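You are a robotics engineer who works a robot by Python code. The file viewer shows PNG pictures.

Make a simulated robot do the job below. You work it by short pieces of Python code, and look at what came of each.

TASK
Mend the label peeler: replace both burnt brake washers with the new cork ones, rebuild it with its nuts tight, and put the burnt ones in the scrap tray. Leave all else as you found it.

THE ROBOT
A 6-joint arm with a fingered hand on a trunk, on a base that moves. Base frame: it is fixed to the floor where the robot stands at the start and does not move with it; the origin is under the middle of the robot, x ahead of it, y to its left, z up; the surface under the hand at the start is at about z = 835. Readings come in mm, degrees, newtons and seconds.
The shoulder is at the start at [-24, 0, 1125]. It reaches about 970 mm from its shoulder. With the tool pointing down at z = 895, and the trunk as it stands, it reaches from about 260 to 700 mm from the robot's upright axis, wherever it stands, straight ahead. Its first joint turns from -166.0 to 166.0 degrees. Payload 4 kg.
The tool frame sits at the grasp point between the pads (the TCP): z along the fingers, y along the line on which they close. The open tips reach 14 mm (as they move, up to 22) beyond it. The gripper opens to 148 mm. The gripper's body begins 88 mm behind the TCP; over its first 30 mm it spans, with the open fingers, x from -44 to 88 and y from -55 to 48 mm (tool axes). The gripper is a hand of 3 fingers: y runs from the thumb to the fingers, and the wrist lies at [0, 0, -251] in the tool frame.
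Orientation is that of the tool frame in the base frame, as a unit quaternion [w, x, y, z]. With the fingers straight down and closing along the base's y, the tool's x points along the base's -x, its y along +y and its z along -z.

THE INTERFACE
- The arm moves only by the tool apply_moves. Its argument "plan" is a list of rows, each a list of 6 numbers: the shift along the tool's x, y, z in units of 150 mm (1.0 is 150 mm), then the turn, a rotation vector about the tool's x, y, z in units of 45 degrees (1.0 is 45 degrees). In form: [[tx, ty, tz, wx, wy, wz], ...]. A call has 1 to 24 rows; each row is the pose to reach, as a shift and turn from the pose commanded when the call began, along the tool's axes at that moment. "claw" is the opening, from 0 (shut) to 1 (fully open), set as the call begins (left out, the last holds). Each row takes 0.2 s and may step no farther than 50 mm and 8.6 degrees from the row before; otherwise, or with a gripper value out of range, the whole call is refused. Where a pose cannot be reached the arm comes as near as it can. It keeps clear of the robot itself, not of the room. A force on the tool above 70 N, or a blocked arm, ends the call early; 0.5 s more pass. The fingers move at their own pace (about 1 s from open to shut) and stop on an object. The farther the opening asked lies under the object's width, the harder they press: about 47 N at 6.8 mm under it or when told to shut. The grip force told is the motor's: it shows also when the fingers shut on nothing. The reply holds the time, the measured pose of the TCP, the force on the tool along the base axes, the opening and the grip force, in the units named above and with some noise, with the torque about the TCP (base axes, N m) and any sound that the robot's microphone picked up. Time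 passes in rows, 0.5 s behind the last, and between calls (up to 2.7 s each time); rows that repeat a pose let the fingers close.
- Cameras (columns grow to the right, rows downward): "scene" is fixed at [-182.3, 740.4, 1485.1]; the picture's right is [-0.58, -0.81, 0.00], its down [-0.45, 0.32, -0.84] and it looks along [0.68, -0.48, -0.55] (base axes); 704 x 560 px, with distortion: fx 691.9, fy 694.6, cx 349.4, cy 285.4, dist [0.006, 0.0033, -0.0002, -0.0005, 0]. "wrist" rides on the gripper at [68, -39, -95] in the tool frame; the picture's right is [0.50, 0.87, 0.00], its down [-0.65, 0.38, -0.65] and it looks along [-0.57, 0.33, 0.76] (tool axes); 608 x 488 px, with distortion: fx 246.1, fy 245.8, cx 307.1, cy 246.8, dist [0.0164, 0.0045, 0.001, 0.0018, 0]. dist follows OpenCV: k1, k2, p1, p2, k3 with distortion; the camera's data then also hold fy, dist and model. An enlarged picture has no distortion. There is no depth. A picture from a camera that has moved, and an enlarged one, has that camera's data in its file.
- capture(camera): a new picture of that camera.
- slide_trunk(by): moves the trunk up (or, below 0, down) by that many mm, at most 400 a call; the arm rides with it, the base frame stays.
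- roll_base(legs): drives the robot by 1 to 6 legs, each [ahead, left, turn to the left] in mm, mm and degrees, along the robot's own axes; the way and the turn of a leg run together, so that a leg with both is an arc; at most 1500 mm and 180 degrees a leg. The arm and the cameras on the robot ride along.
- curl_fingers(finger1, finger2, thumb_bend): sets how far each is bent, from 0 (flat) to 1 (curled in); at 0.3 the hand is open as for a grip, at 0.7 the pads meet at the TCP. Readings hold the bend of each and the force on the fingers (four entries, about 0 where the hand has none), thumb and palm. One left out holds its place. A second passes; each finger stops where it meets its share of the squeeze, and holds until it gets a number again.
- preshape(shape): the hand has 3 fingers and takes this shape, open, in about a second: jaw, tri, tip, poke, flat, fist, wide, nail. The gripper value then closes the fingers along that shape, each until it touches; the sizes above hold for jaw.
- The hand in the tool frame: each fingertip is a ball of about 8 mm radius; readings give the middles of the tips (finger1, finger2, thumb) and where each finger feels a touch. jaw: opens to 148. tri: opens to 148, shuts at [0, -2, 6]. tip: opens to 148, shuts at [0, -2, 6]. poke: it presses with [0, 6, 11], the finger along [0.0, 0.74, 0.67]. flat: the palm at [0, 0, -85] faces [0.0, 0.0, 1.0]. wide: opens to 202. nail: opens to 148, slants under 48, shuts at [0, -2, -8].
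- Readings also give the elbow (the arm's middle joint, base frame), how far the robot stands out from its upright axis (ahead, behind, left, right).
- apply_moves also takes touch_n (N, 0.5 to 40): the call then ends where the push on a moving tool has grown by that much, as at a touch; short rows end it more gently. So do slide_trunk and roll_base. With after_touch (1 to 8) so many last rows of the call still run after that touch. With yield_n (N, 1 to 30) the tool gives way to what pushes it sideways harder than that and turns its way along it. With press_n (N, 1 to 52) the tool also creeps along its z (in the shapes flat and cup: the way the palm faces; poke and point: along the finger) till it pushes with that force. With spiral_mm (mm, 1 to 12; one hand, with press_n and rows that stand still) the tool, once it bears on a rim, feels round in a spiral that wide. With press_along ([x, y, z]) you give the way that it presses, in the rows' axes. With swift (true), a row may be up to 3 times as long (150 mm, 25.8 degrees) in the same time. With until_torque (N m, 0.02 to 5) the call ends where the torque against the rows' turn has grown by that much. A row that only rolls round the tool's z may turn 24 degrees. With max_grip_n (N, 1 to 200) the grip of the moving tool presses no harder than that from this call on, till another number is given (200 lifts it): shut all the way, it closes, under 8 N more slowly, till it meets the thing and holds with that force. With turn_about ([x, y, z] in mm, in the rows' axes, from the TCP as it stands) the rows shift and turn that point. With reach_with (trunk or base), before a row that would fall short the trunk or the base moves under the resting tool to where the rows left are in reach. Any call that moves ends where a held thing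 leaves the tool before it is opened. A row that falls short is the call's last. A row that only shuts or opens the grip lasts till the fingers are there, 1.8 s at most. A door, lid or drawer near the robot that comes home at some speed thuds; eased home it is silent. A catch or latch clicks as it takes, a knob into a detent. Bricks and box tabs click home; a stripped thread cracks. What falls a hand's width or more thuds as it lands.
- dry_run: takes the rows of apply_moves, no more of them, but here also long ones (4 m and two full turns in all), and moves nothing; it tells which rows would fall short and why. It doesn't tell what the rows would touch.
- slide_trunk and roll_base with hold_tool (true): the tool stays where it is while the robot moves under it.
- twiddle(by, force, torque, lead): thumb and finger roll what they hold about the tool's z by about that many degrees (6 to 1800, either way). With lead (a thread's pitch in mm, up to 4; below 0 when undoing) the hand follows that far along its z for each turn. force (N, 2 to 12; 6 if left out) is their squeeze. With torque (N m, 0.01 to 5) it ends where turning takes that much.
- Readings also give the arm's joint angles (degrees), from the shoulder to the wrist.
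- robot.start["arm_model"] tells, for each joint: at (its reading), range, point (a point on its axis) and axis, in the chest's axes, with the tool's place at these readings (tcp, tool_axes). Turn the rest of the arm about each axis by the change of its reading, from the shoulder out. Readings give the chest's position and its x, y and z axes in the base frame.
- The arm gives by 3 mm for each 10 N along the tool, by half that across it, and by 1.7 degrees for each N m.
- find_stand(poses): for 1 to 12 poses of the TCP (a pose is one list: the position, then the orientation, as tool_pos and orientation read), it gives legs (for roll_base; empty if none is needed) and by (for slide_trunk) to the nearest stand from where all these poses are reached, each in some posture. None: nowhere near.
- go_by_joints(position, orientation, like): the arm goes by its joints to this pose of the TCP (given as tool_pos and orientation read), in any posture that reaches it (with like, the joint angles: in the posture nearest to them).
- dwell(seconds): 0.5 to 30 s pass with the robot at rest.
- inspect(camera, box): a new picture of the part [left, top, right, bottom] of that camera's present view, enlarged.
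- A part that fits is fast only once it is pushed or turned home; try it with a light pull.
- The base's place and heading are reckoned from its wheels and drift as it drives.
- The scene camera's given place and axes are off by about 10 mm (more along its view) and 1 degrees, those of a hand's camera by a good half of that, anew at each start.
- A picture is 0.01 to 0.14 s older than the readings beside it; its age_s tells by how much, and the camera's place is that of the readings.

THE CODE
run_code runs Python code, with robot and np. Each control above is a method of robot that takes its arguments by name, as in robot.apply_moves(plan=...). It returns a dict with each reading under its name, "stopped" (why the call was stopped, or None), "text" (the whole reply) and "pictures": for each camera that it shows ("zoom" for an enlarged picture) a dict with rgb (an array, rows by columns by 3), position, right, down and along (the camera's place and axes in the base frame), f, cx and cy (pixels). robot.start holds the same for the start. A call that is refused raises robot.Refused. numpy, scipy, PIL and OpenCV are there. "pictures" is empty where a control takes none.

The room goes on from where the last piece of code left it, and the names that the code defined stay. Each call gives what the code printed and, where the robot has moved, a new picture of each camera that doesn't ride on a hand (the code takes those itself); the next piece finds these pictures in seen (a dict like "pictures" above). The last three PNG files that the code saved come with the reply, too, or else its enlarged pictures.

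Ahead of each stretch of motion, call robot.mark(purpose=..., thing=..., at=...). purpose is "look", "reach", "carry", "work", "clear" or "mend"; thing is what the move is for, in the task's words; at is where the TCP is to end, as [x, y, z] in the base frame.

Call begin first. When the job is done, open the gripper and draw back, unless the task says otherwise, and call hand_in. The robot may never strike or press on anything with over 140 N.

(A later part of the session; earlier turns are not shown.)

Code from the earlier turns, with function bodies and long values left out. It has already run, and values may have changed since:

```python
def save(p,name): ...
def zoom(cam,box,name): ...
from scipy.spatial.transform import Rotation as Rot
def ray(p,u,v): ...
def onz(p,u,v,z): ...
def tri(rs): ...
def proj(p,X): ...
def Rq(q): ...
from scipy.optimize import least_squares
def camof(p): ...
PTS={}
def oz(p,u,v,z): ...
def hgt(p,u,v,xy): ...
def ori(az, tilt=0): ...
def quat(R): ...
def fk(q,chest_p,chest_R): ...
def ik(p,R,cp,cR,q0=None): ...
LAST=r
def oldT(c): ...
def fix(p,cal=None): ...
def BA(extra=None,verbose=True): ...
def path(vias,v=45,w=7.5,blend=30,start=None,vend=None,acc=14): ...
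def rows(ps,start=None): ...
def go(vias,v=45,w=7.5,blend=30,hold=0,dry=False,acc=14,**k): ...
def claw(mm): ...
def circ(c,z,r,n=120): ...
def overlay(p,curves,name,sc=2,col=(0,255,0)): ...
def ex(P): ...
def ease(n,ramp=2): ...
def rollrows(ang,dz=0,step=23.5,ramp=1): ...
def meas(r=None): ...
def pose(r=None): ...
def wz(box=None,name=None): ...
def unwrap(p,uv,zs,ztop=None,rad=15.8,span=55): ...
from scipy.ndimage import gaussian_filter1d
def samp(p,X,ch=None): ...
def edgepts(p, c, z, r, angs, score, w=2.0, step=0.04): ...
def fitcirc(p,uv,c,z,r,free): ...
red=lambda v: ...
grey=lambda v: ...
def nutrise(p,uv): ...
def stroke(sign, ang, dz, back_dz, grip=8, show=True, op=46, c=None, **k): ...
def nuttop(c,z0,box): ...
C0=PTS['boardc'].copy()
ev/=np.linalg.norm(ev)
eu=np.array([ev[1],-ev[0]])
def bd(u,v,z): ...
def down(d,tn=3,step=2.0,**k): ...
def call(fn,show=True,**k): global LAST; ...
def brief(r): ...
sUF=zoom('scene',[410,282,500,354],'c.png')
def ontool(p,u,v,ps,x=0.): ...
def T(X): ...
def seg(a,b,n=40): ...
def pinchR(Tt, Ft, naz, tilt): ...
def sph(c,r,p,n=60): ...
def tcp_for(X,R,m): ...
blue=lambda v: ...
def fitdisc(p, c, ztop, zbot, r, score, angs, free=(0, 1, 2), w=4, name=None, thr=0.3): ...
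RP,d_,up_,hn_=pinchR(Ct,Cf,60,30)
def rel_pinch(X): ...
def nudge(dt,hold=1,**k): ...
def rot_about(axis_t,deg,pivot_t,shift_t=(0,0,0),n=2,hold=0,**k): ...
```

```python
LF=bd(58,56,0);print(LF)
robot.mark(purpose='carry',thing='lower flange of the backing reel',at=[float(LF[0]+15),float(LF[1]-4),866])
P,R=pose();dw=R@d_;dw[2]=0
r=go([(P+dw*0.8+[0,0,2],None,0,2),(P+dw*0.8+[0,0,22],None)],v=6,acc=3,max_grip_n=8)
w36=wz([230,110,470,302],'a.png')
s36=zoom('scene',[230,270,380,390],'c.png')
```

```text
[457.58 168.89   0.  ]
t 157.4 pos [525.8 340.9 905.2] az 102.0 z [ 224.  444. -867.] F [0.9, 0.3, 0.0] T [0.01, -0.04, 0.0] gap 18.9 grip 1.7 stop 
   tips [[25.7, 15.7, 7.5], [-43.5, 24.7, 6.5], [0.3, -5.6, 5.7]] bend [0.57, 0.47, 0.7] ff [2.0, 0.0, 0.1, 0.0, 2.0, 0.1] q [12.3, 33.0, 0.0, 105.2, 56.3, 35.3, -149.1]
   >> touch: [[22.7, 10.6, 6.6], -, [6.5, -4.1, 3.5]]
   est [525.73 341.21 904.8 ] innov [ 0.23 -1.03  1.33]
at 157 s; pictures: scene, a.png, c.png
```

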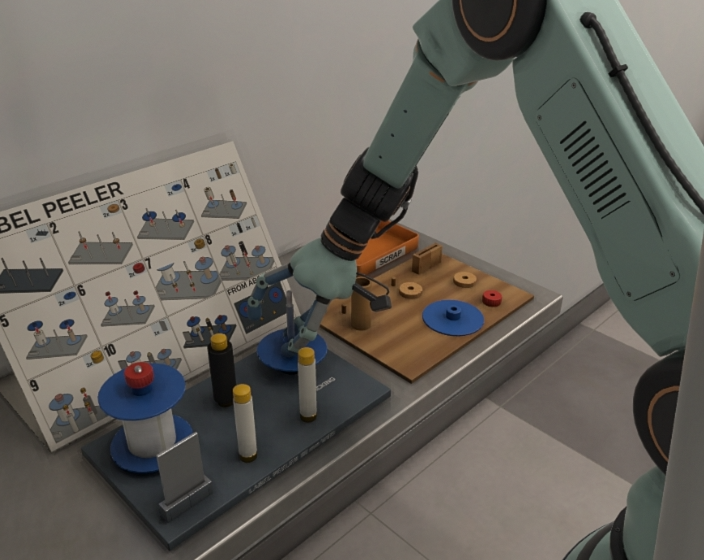

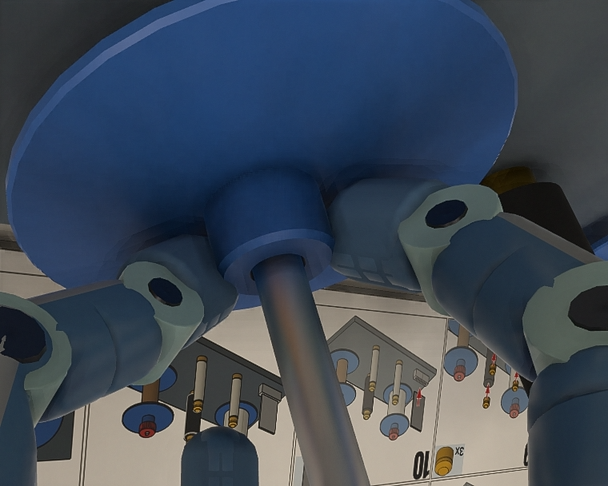

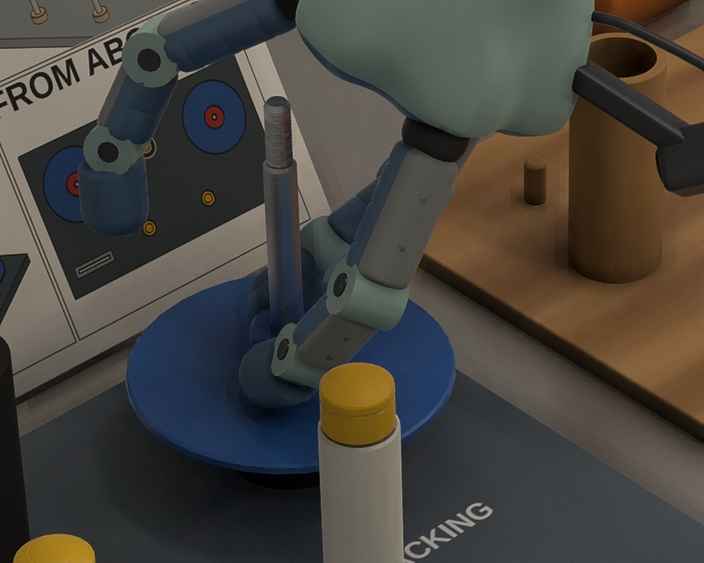

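```python
P,R=pose()
r=go([(P+[0.3,0.3,110],None)],v=13,acc=4)
w37=wz([230,110,470,302],'a.png')
s37=zoom('scene',[215,215,365,335],'c.png')
sWB=zoom('scene',[262,340,322,388],'b.png')
```

```text
t 160.0 pos [ 525.6  341.2 1013.3] az 102.0 z [ 224.  444. -867.] F [-0.5, 0.1, -0.6] T [0.01, 0.03, -0.02] gap 18.8 grip 1.4 stop 
   tips [[26.0, 15.2, 7.7], [-43.5, 24.7, 6.5], [0.2, -4.4, 4.9]] bend [0.57, 0.47, 0.7] ff [1.3, 0.0, 0.1, 0.0, 1.3, 0.0] q [12.7, 21.8, 0.0, 102.5, 43.4, 44.6, -132.7]
   >> touch: [[23.3, 10.0, 6.1], -, [6.1, -4.1, 4.2]]
   est [ 525.73  341.29 1013.75] innov [-0.43 -0.31 -1.5 ]
at 160 s; pictures: scene, a.png, c.png, b.png
```

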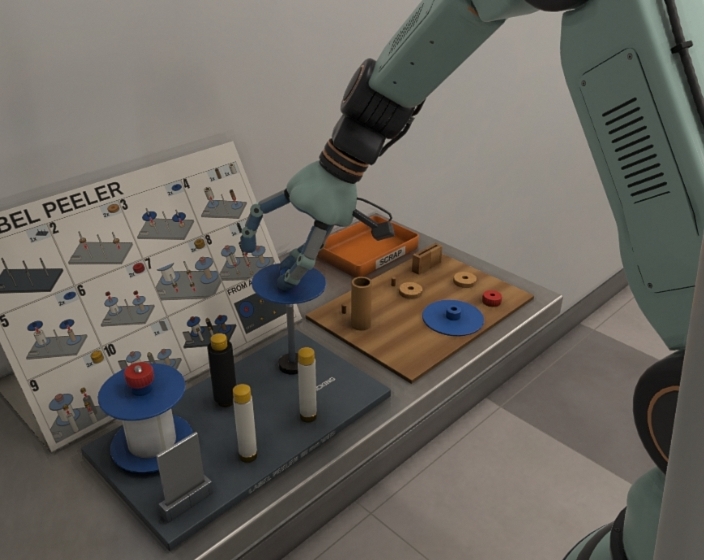

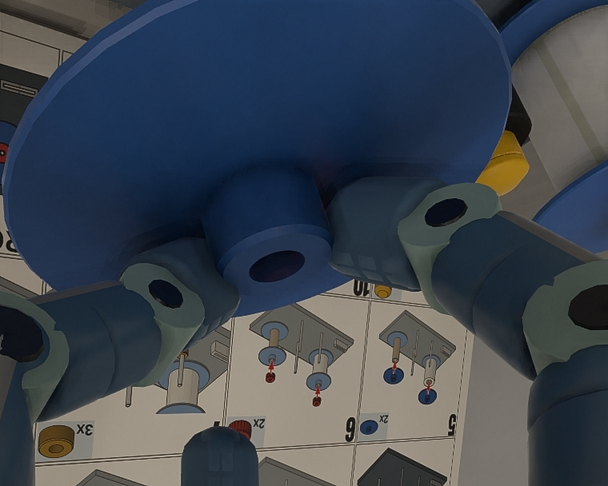

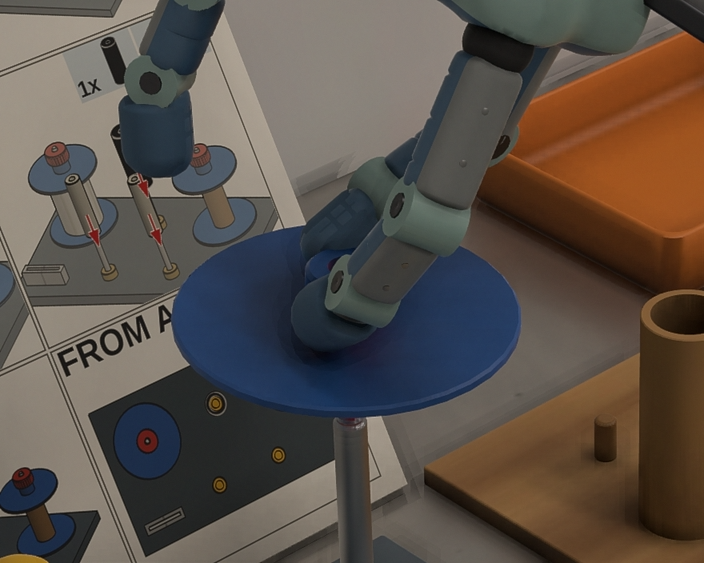

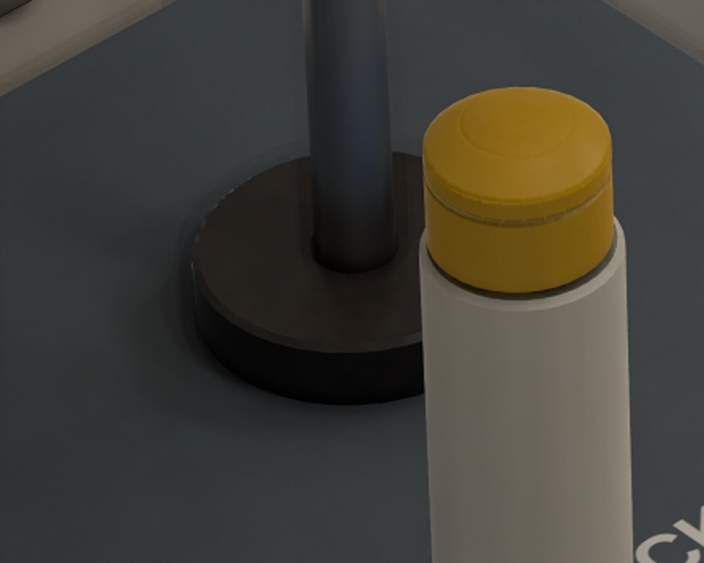

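```python
def Rz(a): return Rot.from_rotvec([0,0,np.radians(a)]).as_matrix()
P,R=pose();mF=R.T@(np.array([511.2,345.5,P[2]-881.9+857])-P)   # underside centre of the flange, in the tool frame
print(mF)
LF=bd(57,54,840.5);R2=Rz(-22)@R
v=[(tcp_for([480,250,985],Rz(-12)@R,mF),Rz(-12)@R,50),(tcp_for(LF+[0,0,95],R2,mF),R2,35),(tcp_for(LF+[0,0,8],R2,mF),R2)]
go(v,v=26,acc=5,dry=True)
r=go(v,v=26,acc=5)
s38=zoom('scene',[330,240,480,380],'c.png')
w38=wz([230,110,470,302],'a.png')
```

```text
[20.67 -3.66 20.21]
15 every row is in reach
fingertips at the last pose, as now bent (base frame): [[449.0, 184.0, 866.0], [514.0, 172.0, 892.0], [469.0, 157.0, 868.0]]
t 161.4 pos [ 509.9  289.4 1013.4] az 95.4 z [ 277.  415. -867.] F [0.1, 0.7, 0.8] T [-0.01, 0.03, 0.0] gap 15.1 grip 0.0 stop stopped in row 6: the held thing left the tool; the commanded pose is now the measured one
   tips [[23.9, 12.0, 7.1], [-43.5, 24.7, 6.5], [-0.2, -7.0, 3.6]] bend [0.6, 0.47, 0.7] ff [0.0, 0.1, 0.0, 0.1, 0.0, 0.1] q [18.7, 19.2, 0.0, 107.9, 46.6, 42.9, -135.6]
   est [ 509.9  289.4 1013.4] innov None
at 162 s; pictures: scene, c.png, a.png
```

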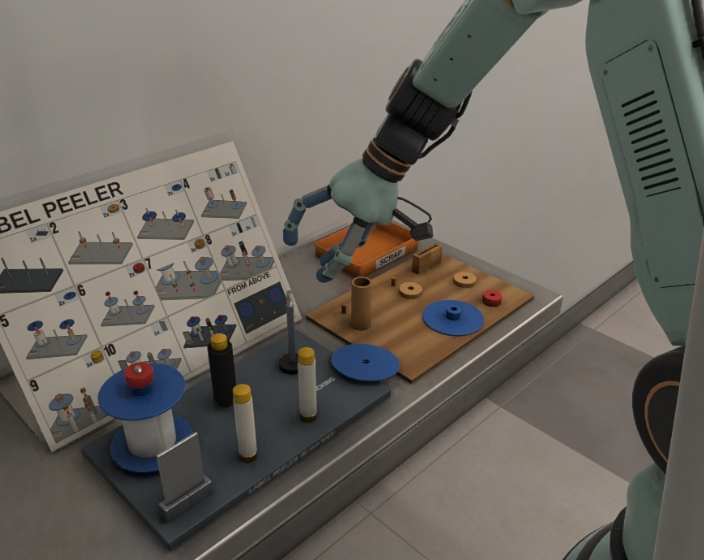

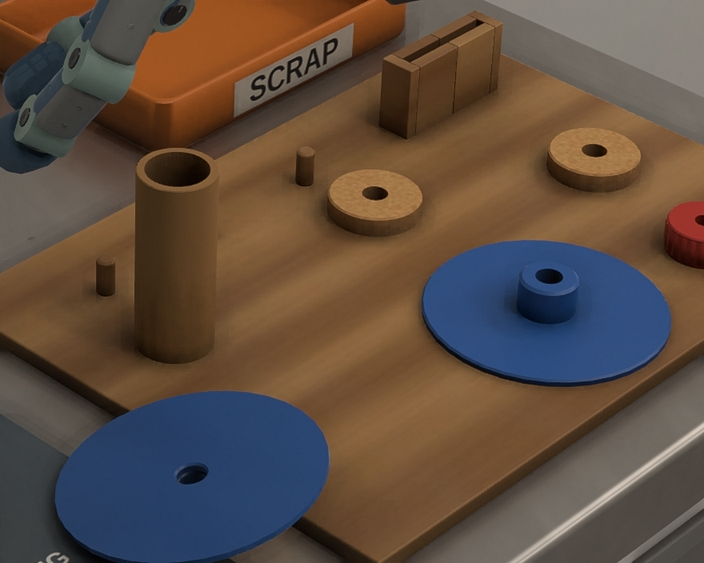

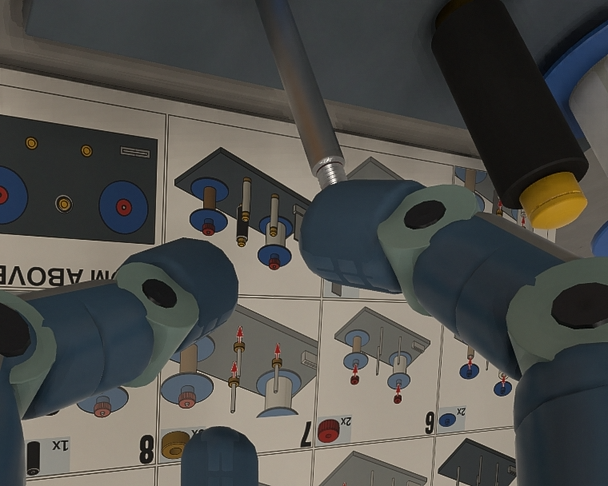

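```python
print(LAST['text'])
s39=zoom('scene',[318,322,418,402],'a.png')
w39=wz(None,'b.png')
def fitdisc3(p,c,r,score,angs,th=2.0,n0=(0,0),name=None,w=5,freez=True,extra=None):
    # disc with free tilt; c is the centre of its upper face
    f=fix(p);x=np.r_[np.array(c,float),n0];H,W_=p['rgb'].shape[:2]
    def frame(x):
        Q=Rot.from_rotvec(np.radians([x[3],x[4],0])).as_matrix();return Q
    for it in range(3):
        Q=frame(x);pts=[];dz=[]
        for a in np.radians(angs):
            u=Q@[np.cos(a),np.sin(a),0];near=(f['position']-x[:3]-r*u)@u>0;h=-th-.5 if near else -.5
            ww=w if it==0 else 2;rr=np.arange(r-ww,r+ww,.04);X=x[:3]+np.outer(rr,u)+h*Q[:,2]
            s=gaussian_filter1d(score(samp(p,X)),3,order=1,mode='nearest');k=np.argmin(s);e=proj(f,X[k])[0]
            if 4<e[0]<W_-4 and 4<e[1]<H-4: pts.append(np.r_[e,-s[k]]);dz.append(h)
        pts=np.array(pts);dz=np.array(dz);k=pts[:,2]>.3*np.percentile(pts[:,2],70);pts=pts[k];dz=dz[k]
        D=np.array([ray(f,u,v)[1] for u,v in pts[:,:2]]);o=f['position']
        def res(y):
            n=frame(y)[:,2];t=((y[:3]-o)@n+dz)/(D@n);X=o+D*t[:,None]-y[:3]-np.outer(dz,n)
            return np.r_[np.linalg.norm(X,axis=1)-r,(y[2]-c[2])*(.02 if freez else 5)]
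        s=least_squares(res,x,loss='cauchy',f_scale=.25);x=s.x
    if name:
        Q=frame(x);cc=circ([0,0],0,r)@Q.T+x[:3];overlay(p,[cc,cc-3*Q[:,2],x[None,:3]],name,sc=1)
    return x,frame(x)[:,2],round(float(np.median(abs(s.fun))),2),len(pts)
c=oz(s38,192,473,853);print(c)
print(fitdisc3(s39,c,49.85,blue,np.arange(0,360,3.),name='c.png'))
print(fitdisc3(sUF,[472.8,62,843.5],49.85,blue,np.arange(0,360,3.)))
```

```text
clock: 161.4
tool_pos: [509.9, 289.4, 1013.4]
orientation: [0.146, -0.012, 0.966, 0.213]
contact_force: [0.1, 0.7, 0.8]
torque: [-0.01, 0.03, 0.0]
finger_gap: 15.1
finger_force: 0.0
shape: fingers
bend: [0.6, 0.47, 0.7]
finger forces: [0.0, 0.1, 0.0, 0.1, 0.0, 0.1]
fingertips: [[23.9, 12.0, 7.1], [-43.5, 24.7, 6.5], [-0.2, -7.0, 3.6]]
joint angles: [18.7, 19.2, 0.0, 107.9, 46.6, 42.9, -135.6]
elbow: [170.0, 243.7, 1445.3]
joints allow a turn about the tool's z of: [300.0, -30.0]
trunk travel left (down, up): [-275.0, 42.0]
robot x, y, heading: [-1.6, 267.2, 8.3]
stands out: [573.0, 278.0, 332.0, 260.0]
chest position: [-56.6, 259.8, 1130.3]
chest axes: [[0.9805, 0.1449, -0.1327], [-0.1463, 0.9892, -0.0008], [0.1311, 0.0202, 0.9912]]
stopped in row 6: the held thing left the tool; the commanded pose is now the measured one
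[460.15 250.62 853.  ]
(array([451.82, 257.13, 854.96,   7.39,   2.68]), array([ 0.05, -0.13,  0.99]), 0.08, 120)
(array([472.11,  62.52, 843.7 ,  -0.03,   0.07]), array([0., 0., 1.]), 0.04, 120)
at 162 s; pictures: a.png, b.png, c.png
```

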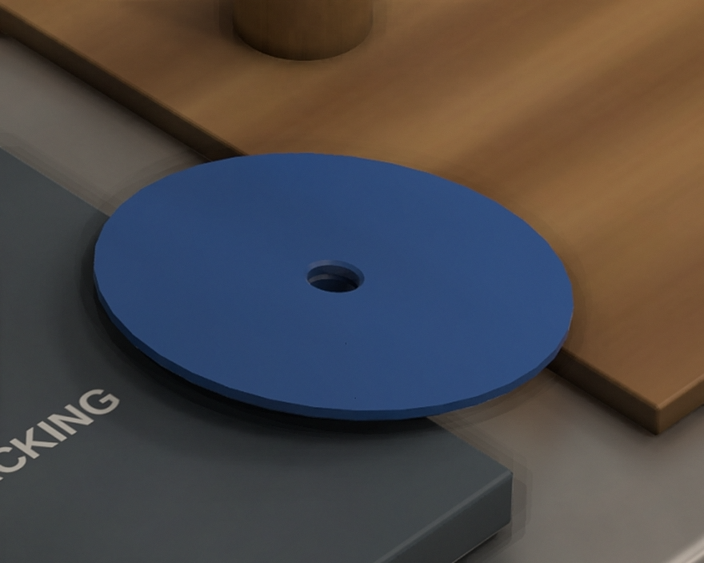

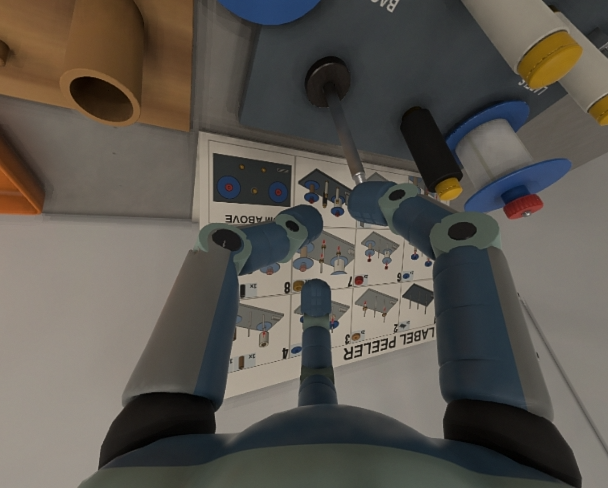

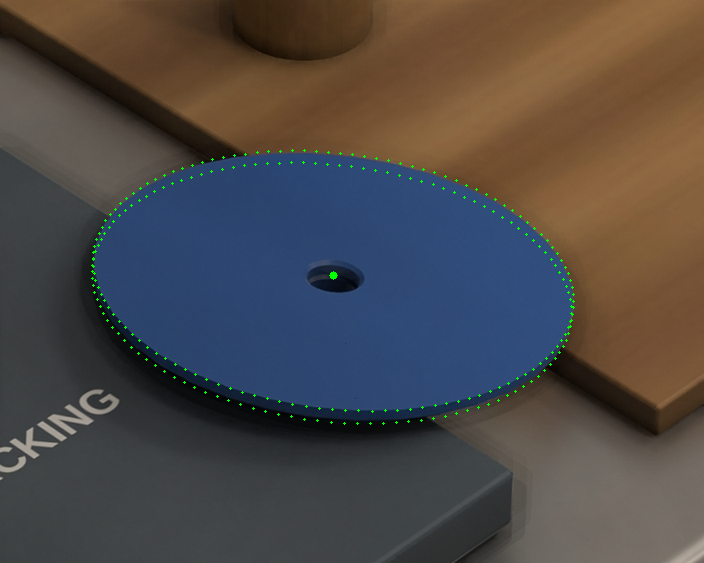

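```python
s40=zoom('scene',[318,322,418,402],'a.png')
x,n,_,_=fitdisc3(s40,[452,257,855],49.85,blue,np.arange(0,360,3.),name='c.png');print(x,n,_)
bc=PTS['basec2'];print('from base edge',(x[:2]-bc[:2])@eu,'along',(x[:2]-bc[:2])@ev,'from board edge',(x[:2]-C0[:2])@eu,'gap',(C0[:2]-bc[:2])@eu)
print(oz(s40,512,474,848),oz(s40,0,148,848),oz(s40,659,408,840.5),oz(s40,0,13,840.5))
```

```text
[451.91 257.05 854.85   7.39   2.67] [ 0.05 -0.13  0.99] 120
from base edge 12.698472785752143 along 62.02155134589267 from board edge -30.00438882634625 gap 42.702861612098395
[387.88 260.89 848.  ] [535.42 284.11 848.  ] [392.86 217.88 840.5 ] [585.93 250.35 840.5 ]
at 162 s; pictures: a.png, c.png
```

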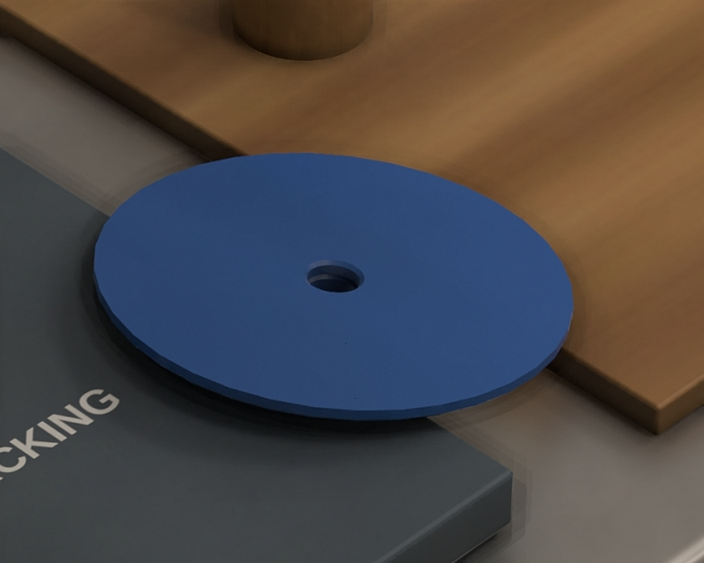

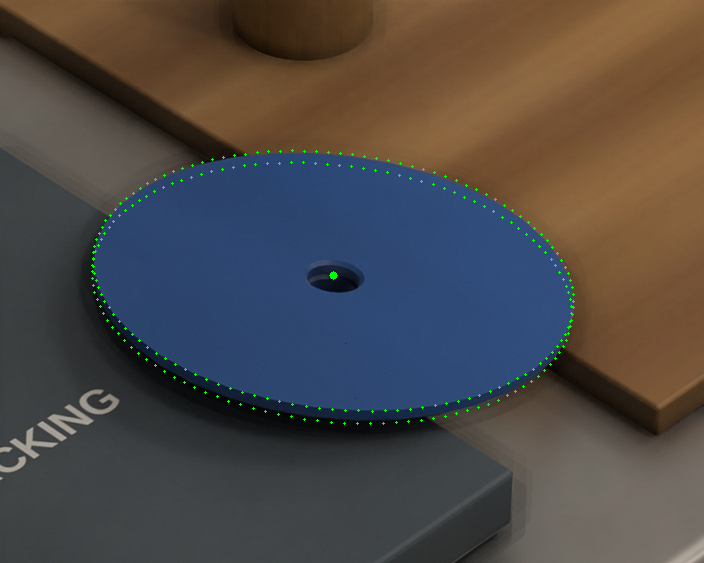

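```python
robot.mark(purpose='mend',thing='lower flange of the backing reel',at=[453,256,862])
RM=ori(39)
v=[([470,262,1000],ori(60,10),30),([453,256,950],RM,15),([453,256,905],RM)]
r=go(v,v=30,acc=10,claw=claw(126),max_grip_n=8)
s41=zoom('scene',[298,272,438,402],'a.png')
x,n,_,_=fitdisc3(s41,[452,257,855],49.85,blue,np.arange(0,360,3.));print(x,n,_)
w41=wz([190,70,440,270])
x2,n2,e,_=fitdisc3(w41,x[:3],49.85,blue,np.arange(0,360,3.),n0=x[3:],name='c.png');print(x2,n2,e)
```

```text
t 164.4 pos [451.2 254.9 903.9] az 39.3 z [    2.     4. -1000.] F [-0.8, -0.1, 0.0] T [-0.03, 0.03, -0.02] gap 124.4 grip 0.1 stop 
   tips [[60.3, 35.1, 5.1], [-61.6, 36.3, 6.3], [0.1, -71.4, 5.6]] bend [0.36, 0.36, 0.36] ff [0.0, 0.0, 0.1, 0.0, 0.0, 0.0] q [9.6, 27.3, 0.0, 109.2, 2.4, 36.1, -42.3]
   est [451.74 255.23 904.23] innov [-1.8 -1.1 -1.1]
[452.84 256.34 852.61   2.43   0.34] [ 0.01 -0.04  1.  ] 107
[453.73 257.08 852.03   2.64   1.09] [ 0.02 -0.05  1.  ] 0.08
at 164 s; pictures: scene, a.png, c.png
```

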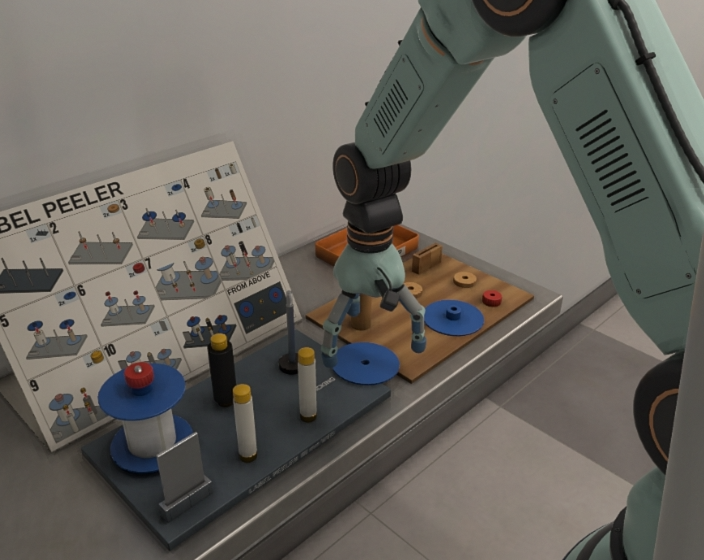

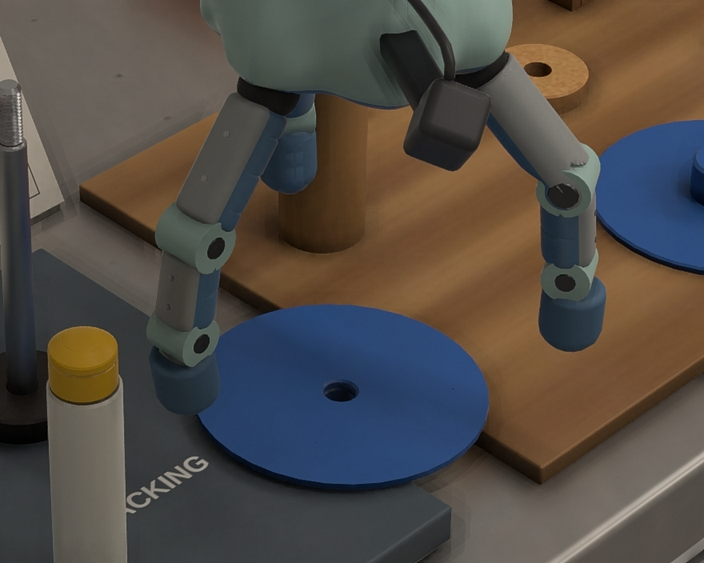

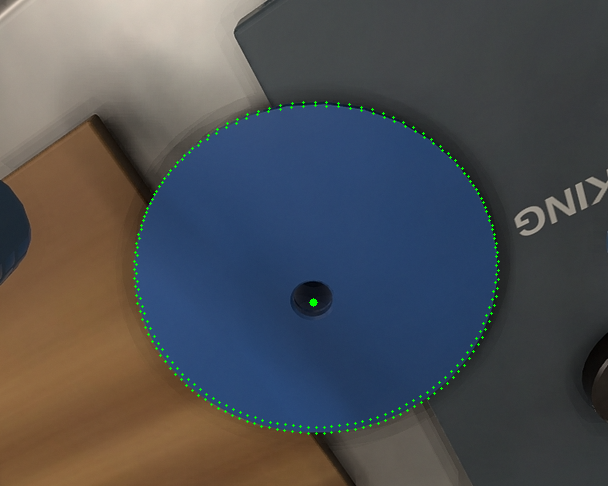

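```python
def tiltR(R,az,deg):
    # raise the side that faces azimuth az
    a=np.radians(az);return Rot.from_rotvec(np.radians(deg)*np.array([np.sin(a),-np.cos(a),0])).as_matrix()@R
RM2=tiltR(RM,99,3.5);cF=np.array([453.2,256.6])
m6=np.array([0,0,6.])
r=go([(tcp_for([*cF,862],RM2,m6),RM2)],v=14,acc=8,claw=claw(113))
r=down(12,2.5,2)
w42=wz([150,110,480,330],'a.png')
s42=zoom('scene',[310,300,430,402],'c.png')
```

```text
t 165.6 pos [452.1 256.9 868. ] az 38.9 z [ -15.   62. -998.] F [-0.2, 0.3, 0.1] T [0.0, 0.01, 0.0] gap 109.9 grip 0.1 stop 
   tips [[55.1, 31.4, 5.9], [-55.2, 32.0, 5.6], [-0.6, -64.8, 6.1]] bend [0.4, 0.4, 0.4] ff [0.0, 0.0, 0.1, 0.0, 0.0, 0.0] q [11.1, 32.2, 0.0, 108.2, 8.9, 33.5, -49.0]
   est [452.45 256.7  868.  ] innov [-1.16  0.66  0.01]
t 167.1 pos [451.8 256.5 861.7] az 38.9 z [ -17.   61. -998.] F [0.2, 0.7, 1.1] T [0.06, 0.01, 0.01] gap 112.1 grip 0.1 stop stopped in row 5: the force on the tool changed by as much as was asked; the commanded pos
   tips [[55.4, 32.1, 5.5], [-56.5, 32.0, 6.3], [-0.6, -64.8, 6.1]] bend [0.39, 0.39, 0.4] ff [0.5, 0.1, 0.0, 0.0, 0.0, 0.1] q [11.1, 32.9, 0.0, 108.1, 9.3, 32.8, -49.3]
   >> touch: [[56.8, 37.0, 15.0], -, -]
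   est [451.8 256.5 861.7] innov None
at 167 s; pictures: scene, a.png, c.png
```

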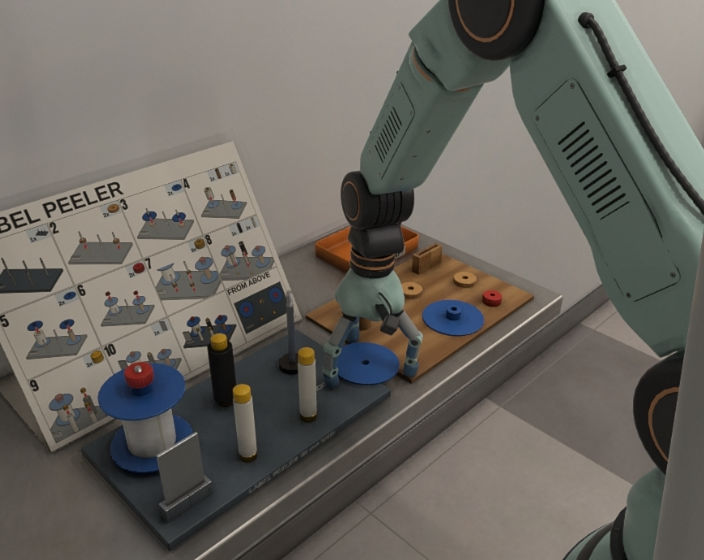

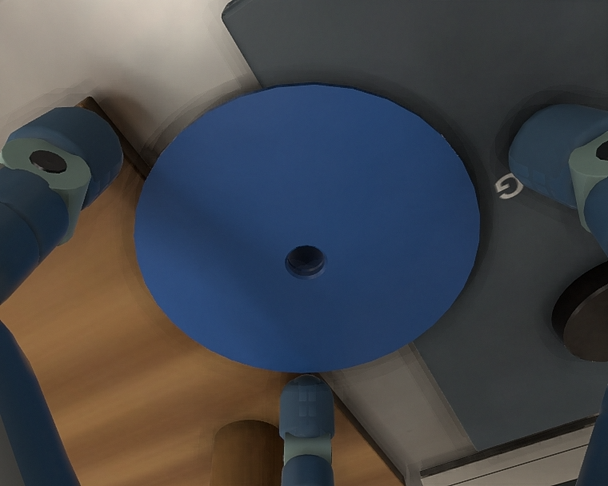

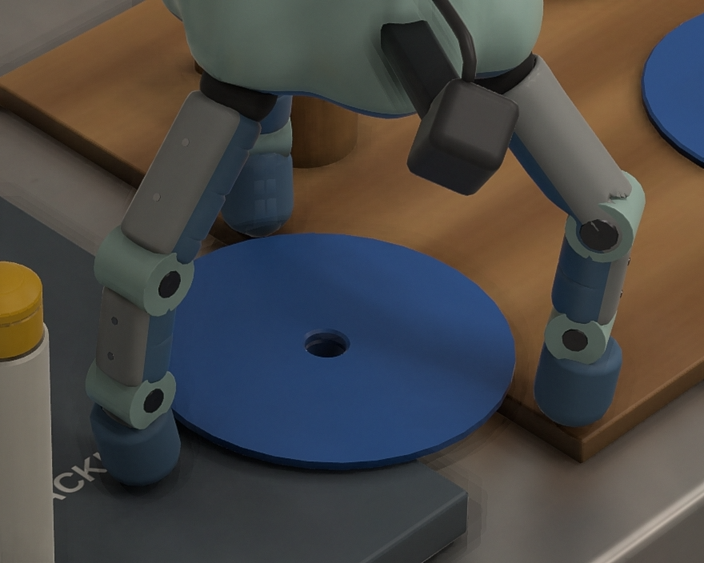

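```python
r=call('apply_moves',plan=[[float(x) for x in pose()[1].T@np.array([.8,0,.4])/150]+[0,0,0]]*5,claw=0,max_grip_n=8)
w43=wz([150,110,480,330],'a.png')
s43=zoom('scene',[310,300,430,402],'c.png')
```

```text
t 169.6 pos [453.3 256.5 863.3] az 38.9 z [ -13.   57. -998.] F [0.2, 0.3, 7.4] T [-0.06, 0.08, -0.01] gap 79.3 grip 7.6 stop 
   tips [[36.9, 22.3, 5.8], [-34.1, 20.2, 5.2], [0.3, -53.5, 5.6]] bend [0.51, 0.53, 0.45] ff [8.5, 8.1, 0.1, 0.0, 6.2, 0.0] q [11.1, 32.7, 0.0, 108.0, 8.7, 33.2, -48.8]
   >> mean force: [0.27, -0.26, 5.22]
   >> touch: [[40.1, 21.2, 11.7], [-36.7, 18.2, 10.9], [1.8, -56.0, 11.0]]
   est [452.6 256.5 862.1] innov [0.7 0.  1.2]
at 170 s; pictures: scene, a.png, c.png
```

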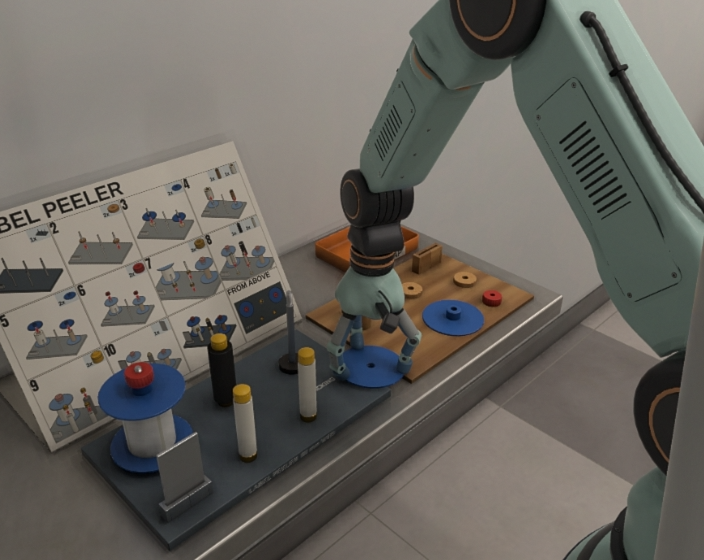

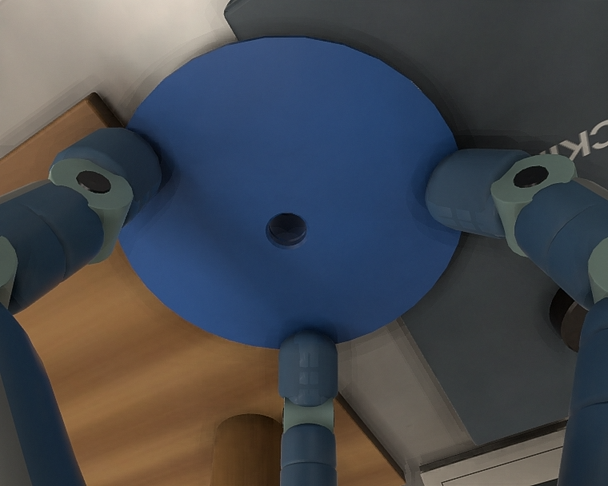

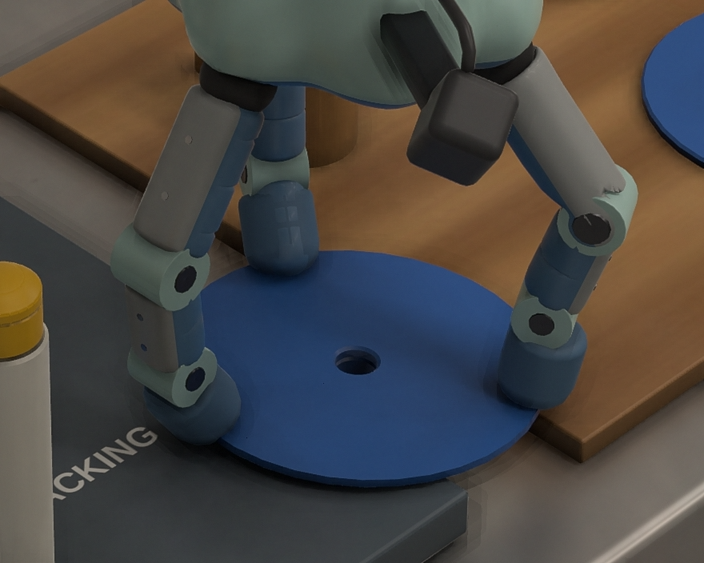

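```python
x,n,e,_=fitdisc3(s43,oz(s43,357,359,852),49.85,blue,np.arange(0,360,3.));print(x,n,e,oz(w43,286,230,852))
def uv_(X): return np.array([(X[:2]-bc[:2])@eu,(X[:2]-bc[:2])@ev])
print('disc u,v',uv_(x),'board corner',uv_(C0))
print('counter edge',[uv_(oz(s43,u,v,835)) for u,v in [(600,560),(703,487)]],uv_(oz(s40,703,490,835)))
overlay(s43,[circ(x,x[2],50)],'a.png',sc=1)
```

```text
[441.3  255.38 853.58   2.85   0.51] [ 0.01 -0.05  1.  ] 0.12 [443.55 254.2  852.  ]
disc u,v [12.74 51.27] board corner [42.7  -1.76]
counter edge [array([ 16.08, -31.2 ]), array([ 56.3 , -31.56])] [ 34.7  -21.11]
at 170 s; pictures: a.png
```

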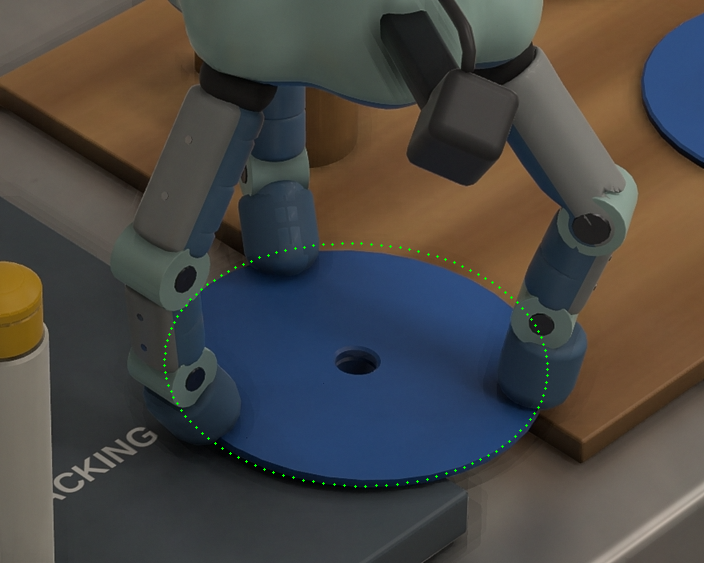

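```python
P,R=pose();dd=np.r_[7*eu-46*ev,0.6]
robot.mark(purpose='mend',thing='lower flange of the backing reel',at=(P+dd).tolist())
r=go([(P+dd,None)],v=8,acc=3)
s44=zoom('scene',[330,320,450,422],'c.png')
w44=wz([150,110,480,330],'a.png')
```

```text
t 171.4 pos [410.3 241.3 864.7] az 38.9 z [ -11.   61. -998.] F [0.7, 1.1, 6.7] T [-0.08, 0.0, 0.01] gap 78.9 grip 7.9 stop 
   tips [[36.9, 22.3, 5.8], [-34.1, 20.2, 5.2], [-0.2, -53.0, 5.3]] bend [0.51, 0.53, 0.46] ff [13.2, 11.8, 0.0, 0.1, 7.7, 0.1] q [13.1, 28.9, 0.0, 116.8, 10.7, 28.3, -53.0]
   >> touch: [[40.2, 21.0, 12.2], [-36.5, 18.4, 10.6], [2.3, -56.0, 12.3]]
   est [408.2 242.6 862.7] innov [ 2.1 -1.3  2. ]
at 171 s; pictures: scene, c.png, a.png
```

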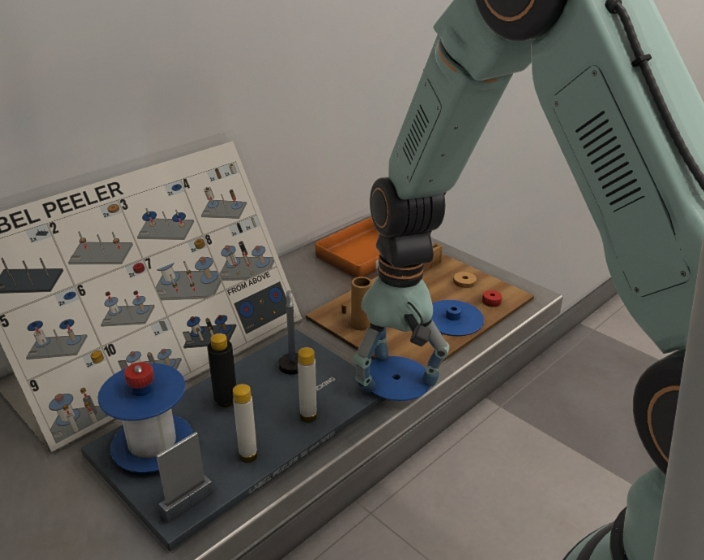

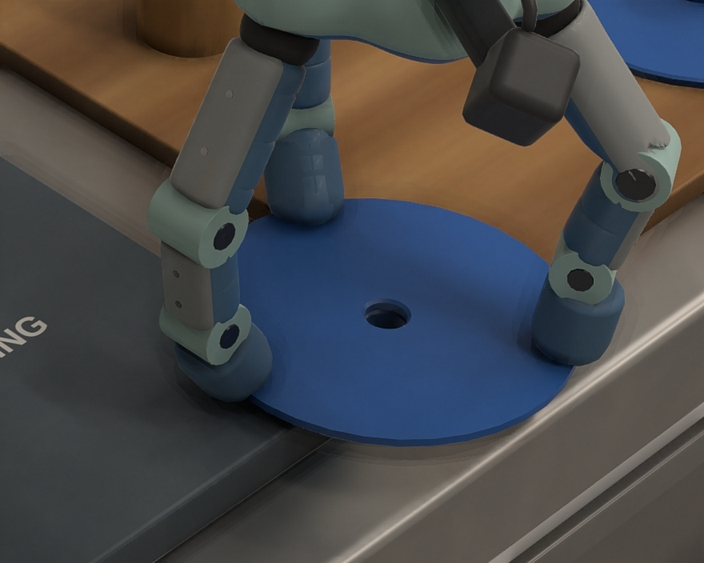

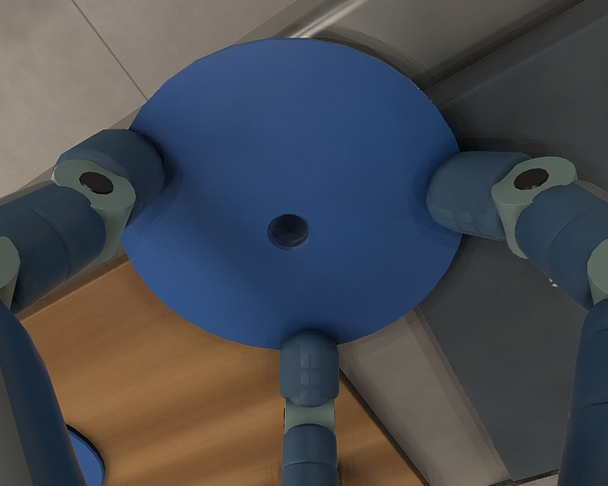

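```python
P,R=pose()
r=go([(P+[0,0,4],None,2,2),(P+[-3,0,22],ori(48),8),(P+[-8,-2,24],ori(69))],v=14,claw=claw(122))
s45=zoom('scene',[330,320,450,422],'c.png')
x,n,e,_=fitdisc3(s45,oz(s45,387,313,853),49.85,blue,np.arange(0,360,3.));print(x,n,e,uv_(x))
w45=wz([150,90,480,330])
x2,n2,e,_=fitdisc3(w45,x[:3],49.85,blue,np.arange(0,360,3.),n0=x[3:],name='a.png');print(x2,n2,e,uv_(x2))
```

```text
t 173.3 pos [399.9 240.6 886.3] az 69.2 z [    6.     1. -1000.] F [-0.1, 0.0, -0.3] T [-0.02, -0.01, 0.02] gap 117.9 grip 0.1 stop 
   tips [[59.8, 34.5, 6.1], [-59.7, 34.7, 5.5], [-0.5, -69.0, 6.5]] bend [0.37, 0.37, 0.38] ff [0.0, 0.0, 0.0, 0.0, 0.0, 0.1] q [11.6, 24.6, 0.0, 119.8, 3.3, 28.0, -75.1]
   est [400.08 240.6  886.54] innov [-0.3  0.  -0.4]
[398.47 242.02 853.7    1.72   0.58] [ 0.01 -0.03  1.  ] 0.08 [19.44  6.92]
[400.32 241.55 851.86   2.21   1.26] [ 0.02 -0.04  1.  ] 0.08 [20.19  8.67]
at 173 s; pictures: scene, c.png, a.png
```

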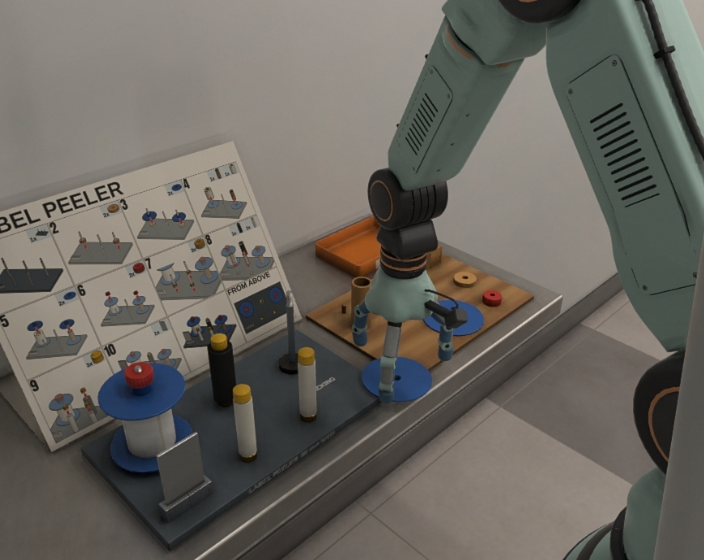

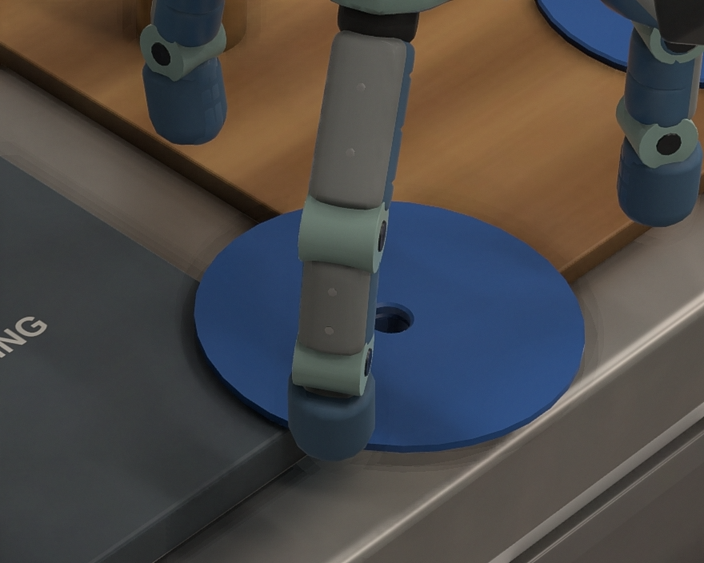

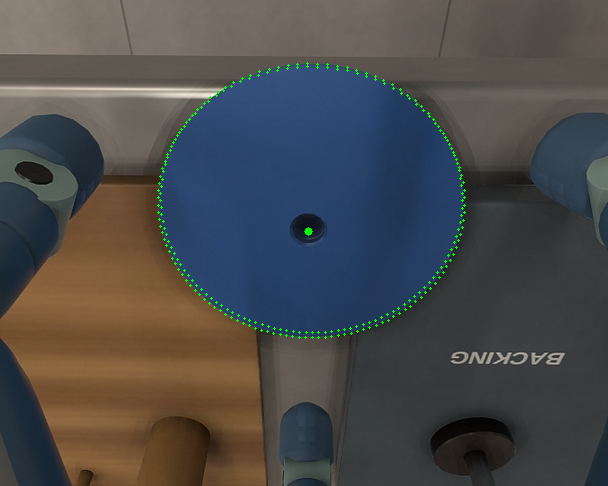

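```python
RM3=tiltR(ori(69),99,1.5)
r=go([(tcp_for([399.6,241.7,851],RM3,m6),RM3)],v=12,acc=8,claw=claw(116))
r=down(9,2.5,2)
s46=zoom('scene',[330,320,450,422],'c.png')
```

```text
t 174.6 pos [401.2 241.1 855.1] az 69.0 z [    2.    22. -1000.] F [-0.6, 0.2, -0.1] T [0.02, 0.02, 0.01] gap 115.7 grip 0.1 stop 
   tips [[57.9, 32.7, 5.8], [-57.0, 32.6, 6.3], [0.6, -66.4, 6.1]] bend [0.39, 0.39, 0.39] ff [0.1, 0.0, 0.0, 0.0, 0.1, 0.0] q [12.2, 28.7, 0.0, 119.3, 7.1, 24.7, -79.2]
   est [400.73 241.23 855.67] innov [ 1.58 -0.44 -1.9 ]
t 176.2 pos [402.  241.7 850.4] az 69.0 z [    2.    22. -1000.] F [-0.4, -0.1, 0.2] T [-0.01, -0.01, 0.03] gap 116.6 grip 0.0 stop stopped in row 5: the force on the tool changed by as much as was asked; the commanded pos
   tips [[57.9, 32.7, 5.8], [-57.0, 32.6, 6.3], [0.6, -66.4, 6.1]] bend [0.39, 0.39, 0.39] ff [0.1, 0.1, 0.1, 0.0, 0.2, 0.0] q [12.2, 29.5, 0.0, 119.3, 7.2, 23.9, -79.3]
   est [402.  241.7 850.4] innov None
at 176 s; pictures: scene, c.png
```

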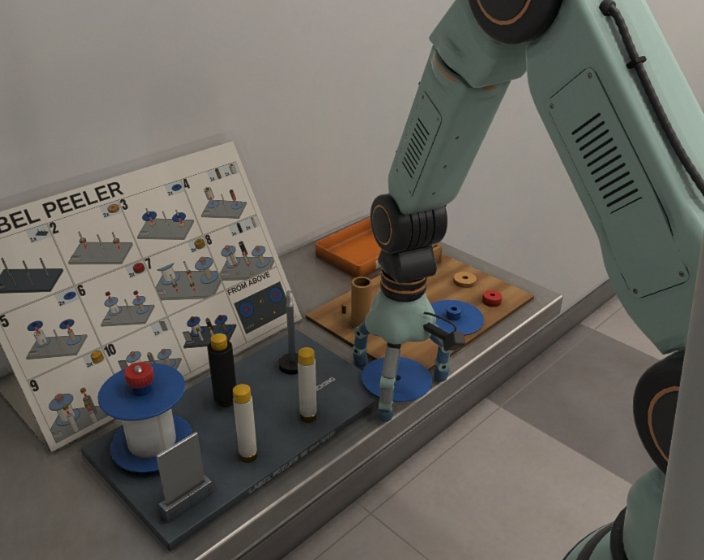

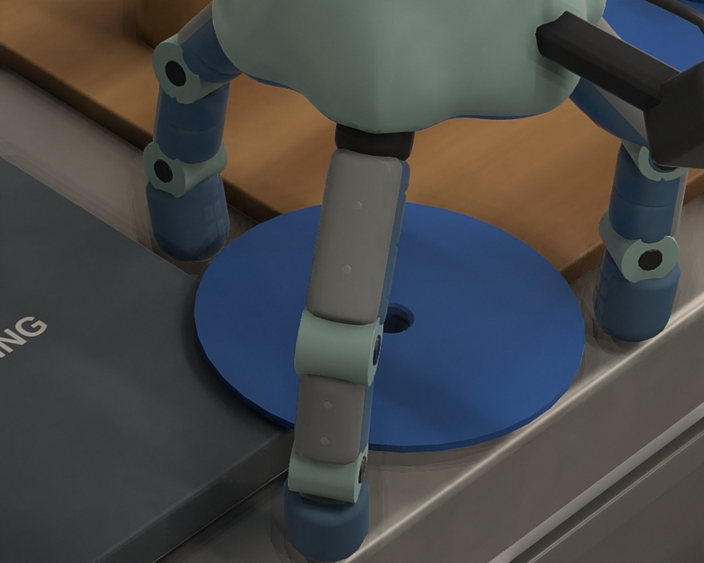

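```python
row=[float(x) for x in pose()[1].T@np.array([-1.5,0,1.5])/150]+[0,0,0]
r=call('apply_moves',plan=[row]*5,claw=0,max_grip_n=5)
w47=wz([150,110,480,330],'a.png')
s47=zoom('scene',[330,320,450,422],'c.png')
```

```text
t 177.6 pos [400.  240.9 850.9] az 69.0 z [    2.    22. -1000.] F [0.4, 0.5, 0.4] T [-0.01, 0.01, -0.02] gap 93.4 grip 3.8 stop 
   tips [[46.8, 26.8, 6.3], [-45.6, 25.2, 6.4], [0.4, -55.4, 5.9]] bend [0.46, 0.46, 0.44] ff [0.9, 0.9, 0.0, 0.1, 1.0, 0.0] q [12.2, 29.3, 0.0, 119.5, 7.3, 23.9, -79.4]
   >> mean force: [0.02, 0.05, 0.07]
   >> touch: [[42.3, 25.5, -1.2], [-42.7, 23.6, -1.5], [0.7, -49.8, 0.9]]
   est [400.15 241.14 851.2 ] innov [-0.5 -0.8 -1. ]
at 178 s; pictures: scene, a.png, c.png
```

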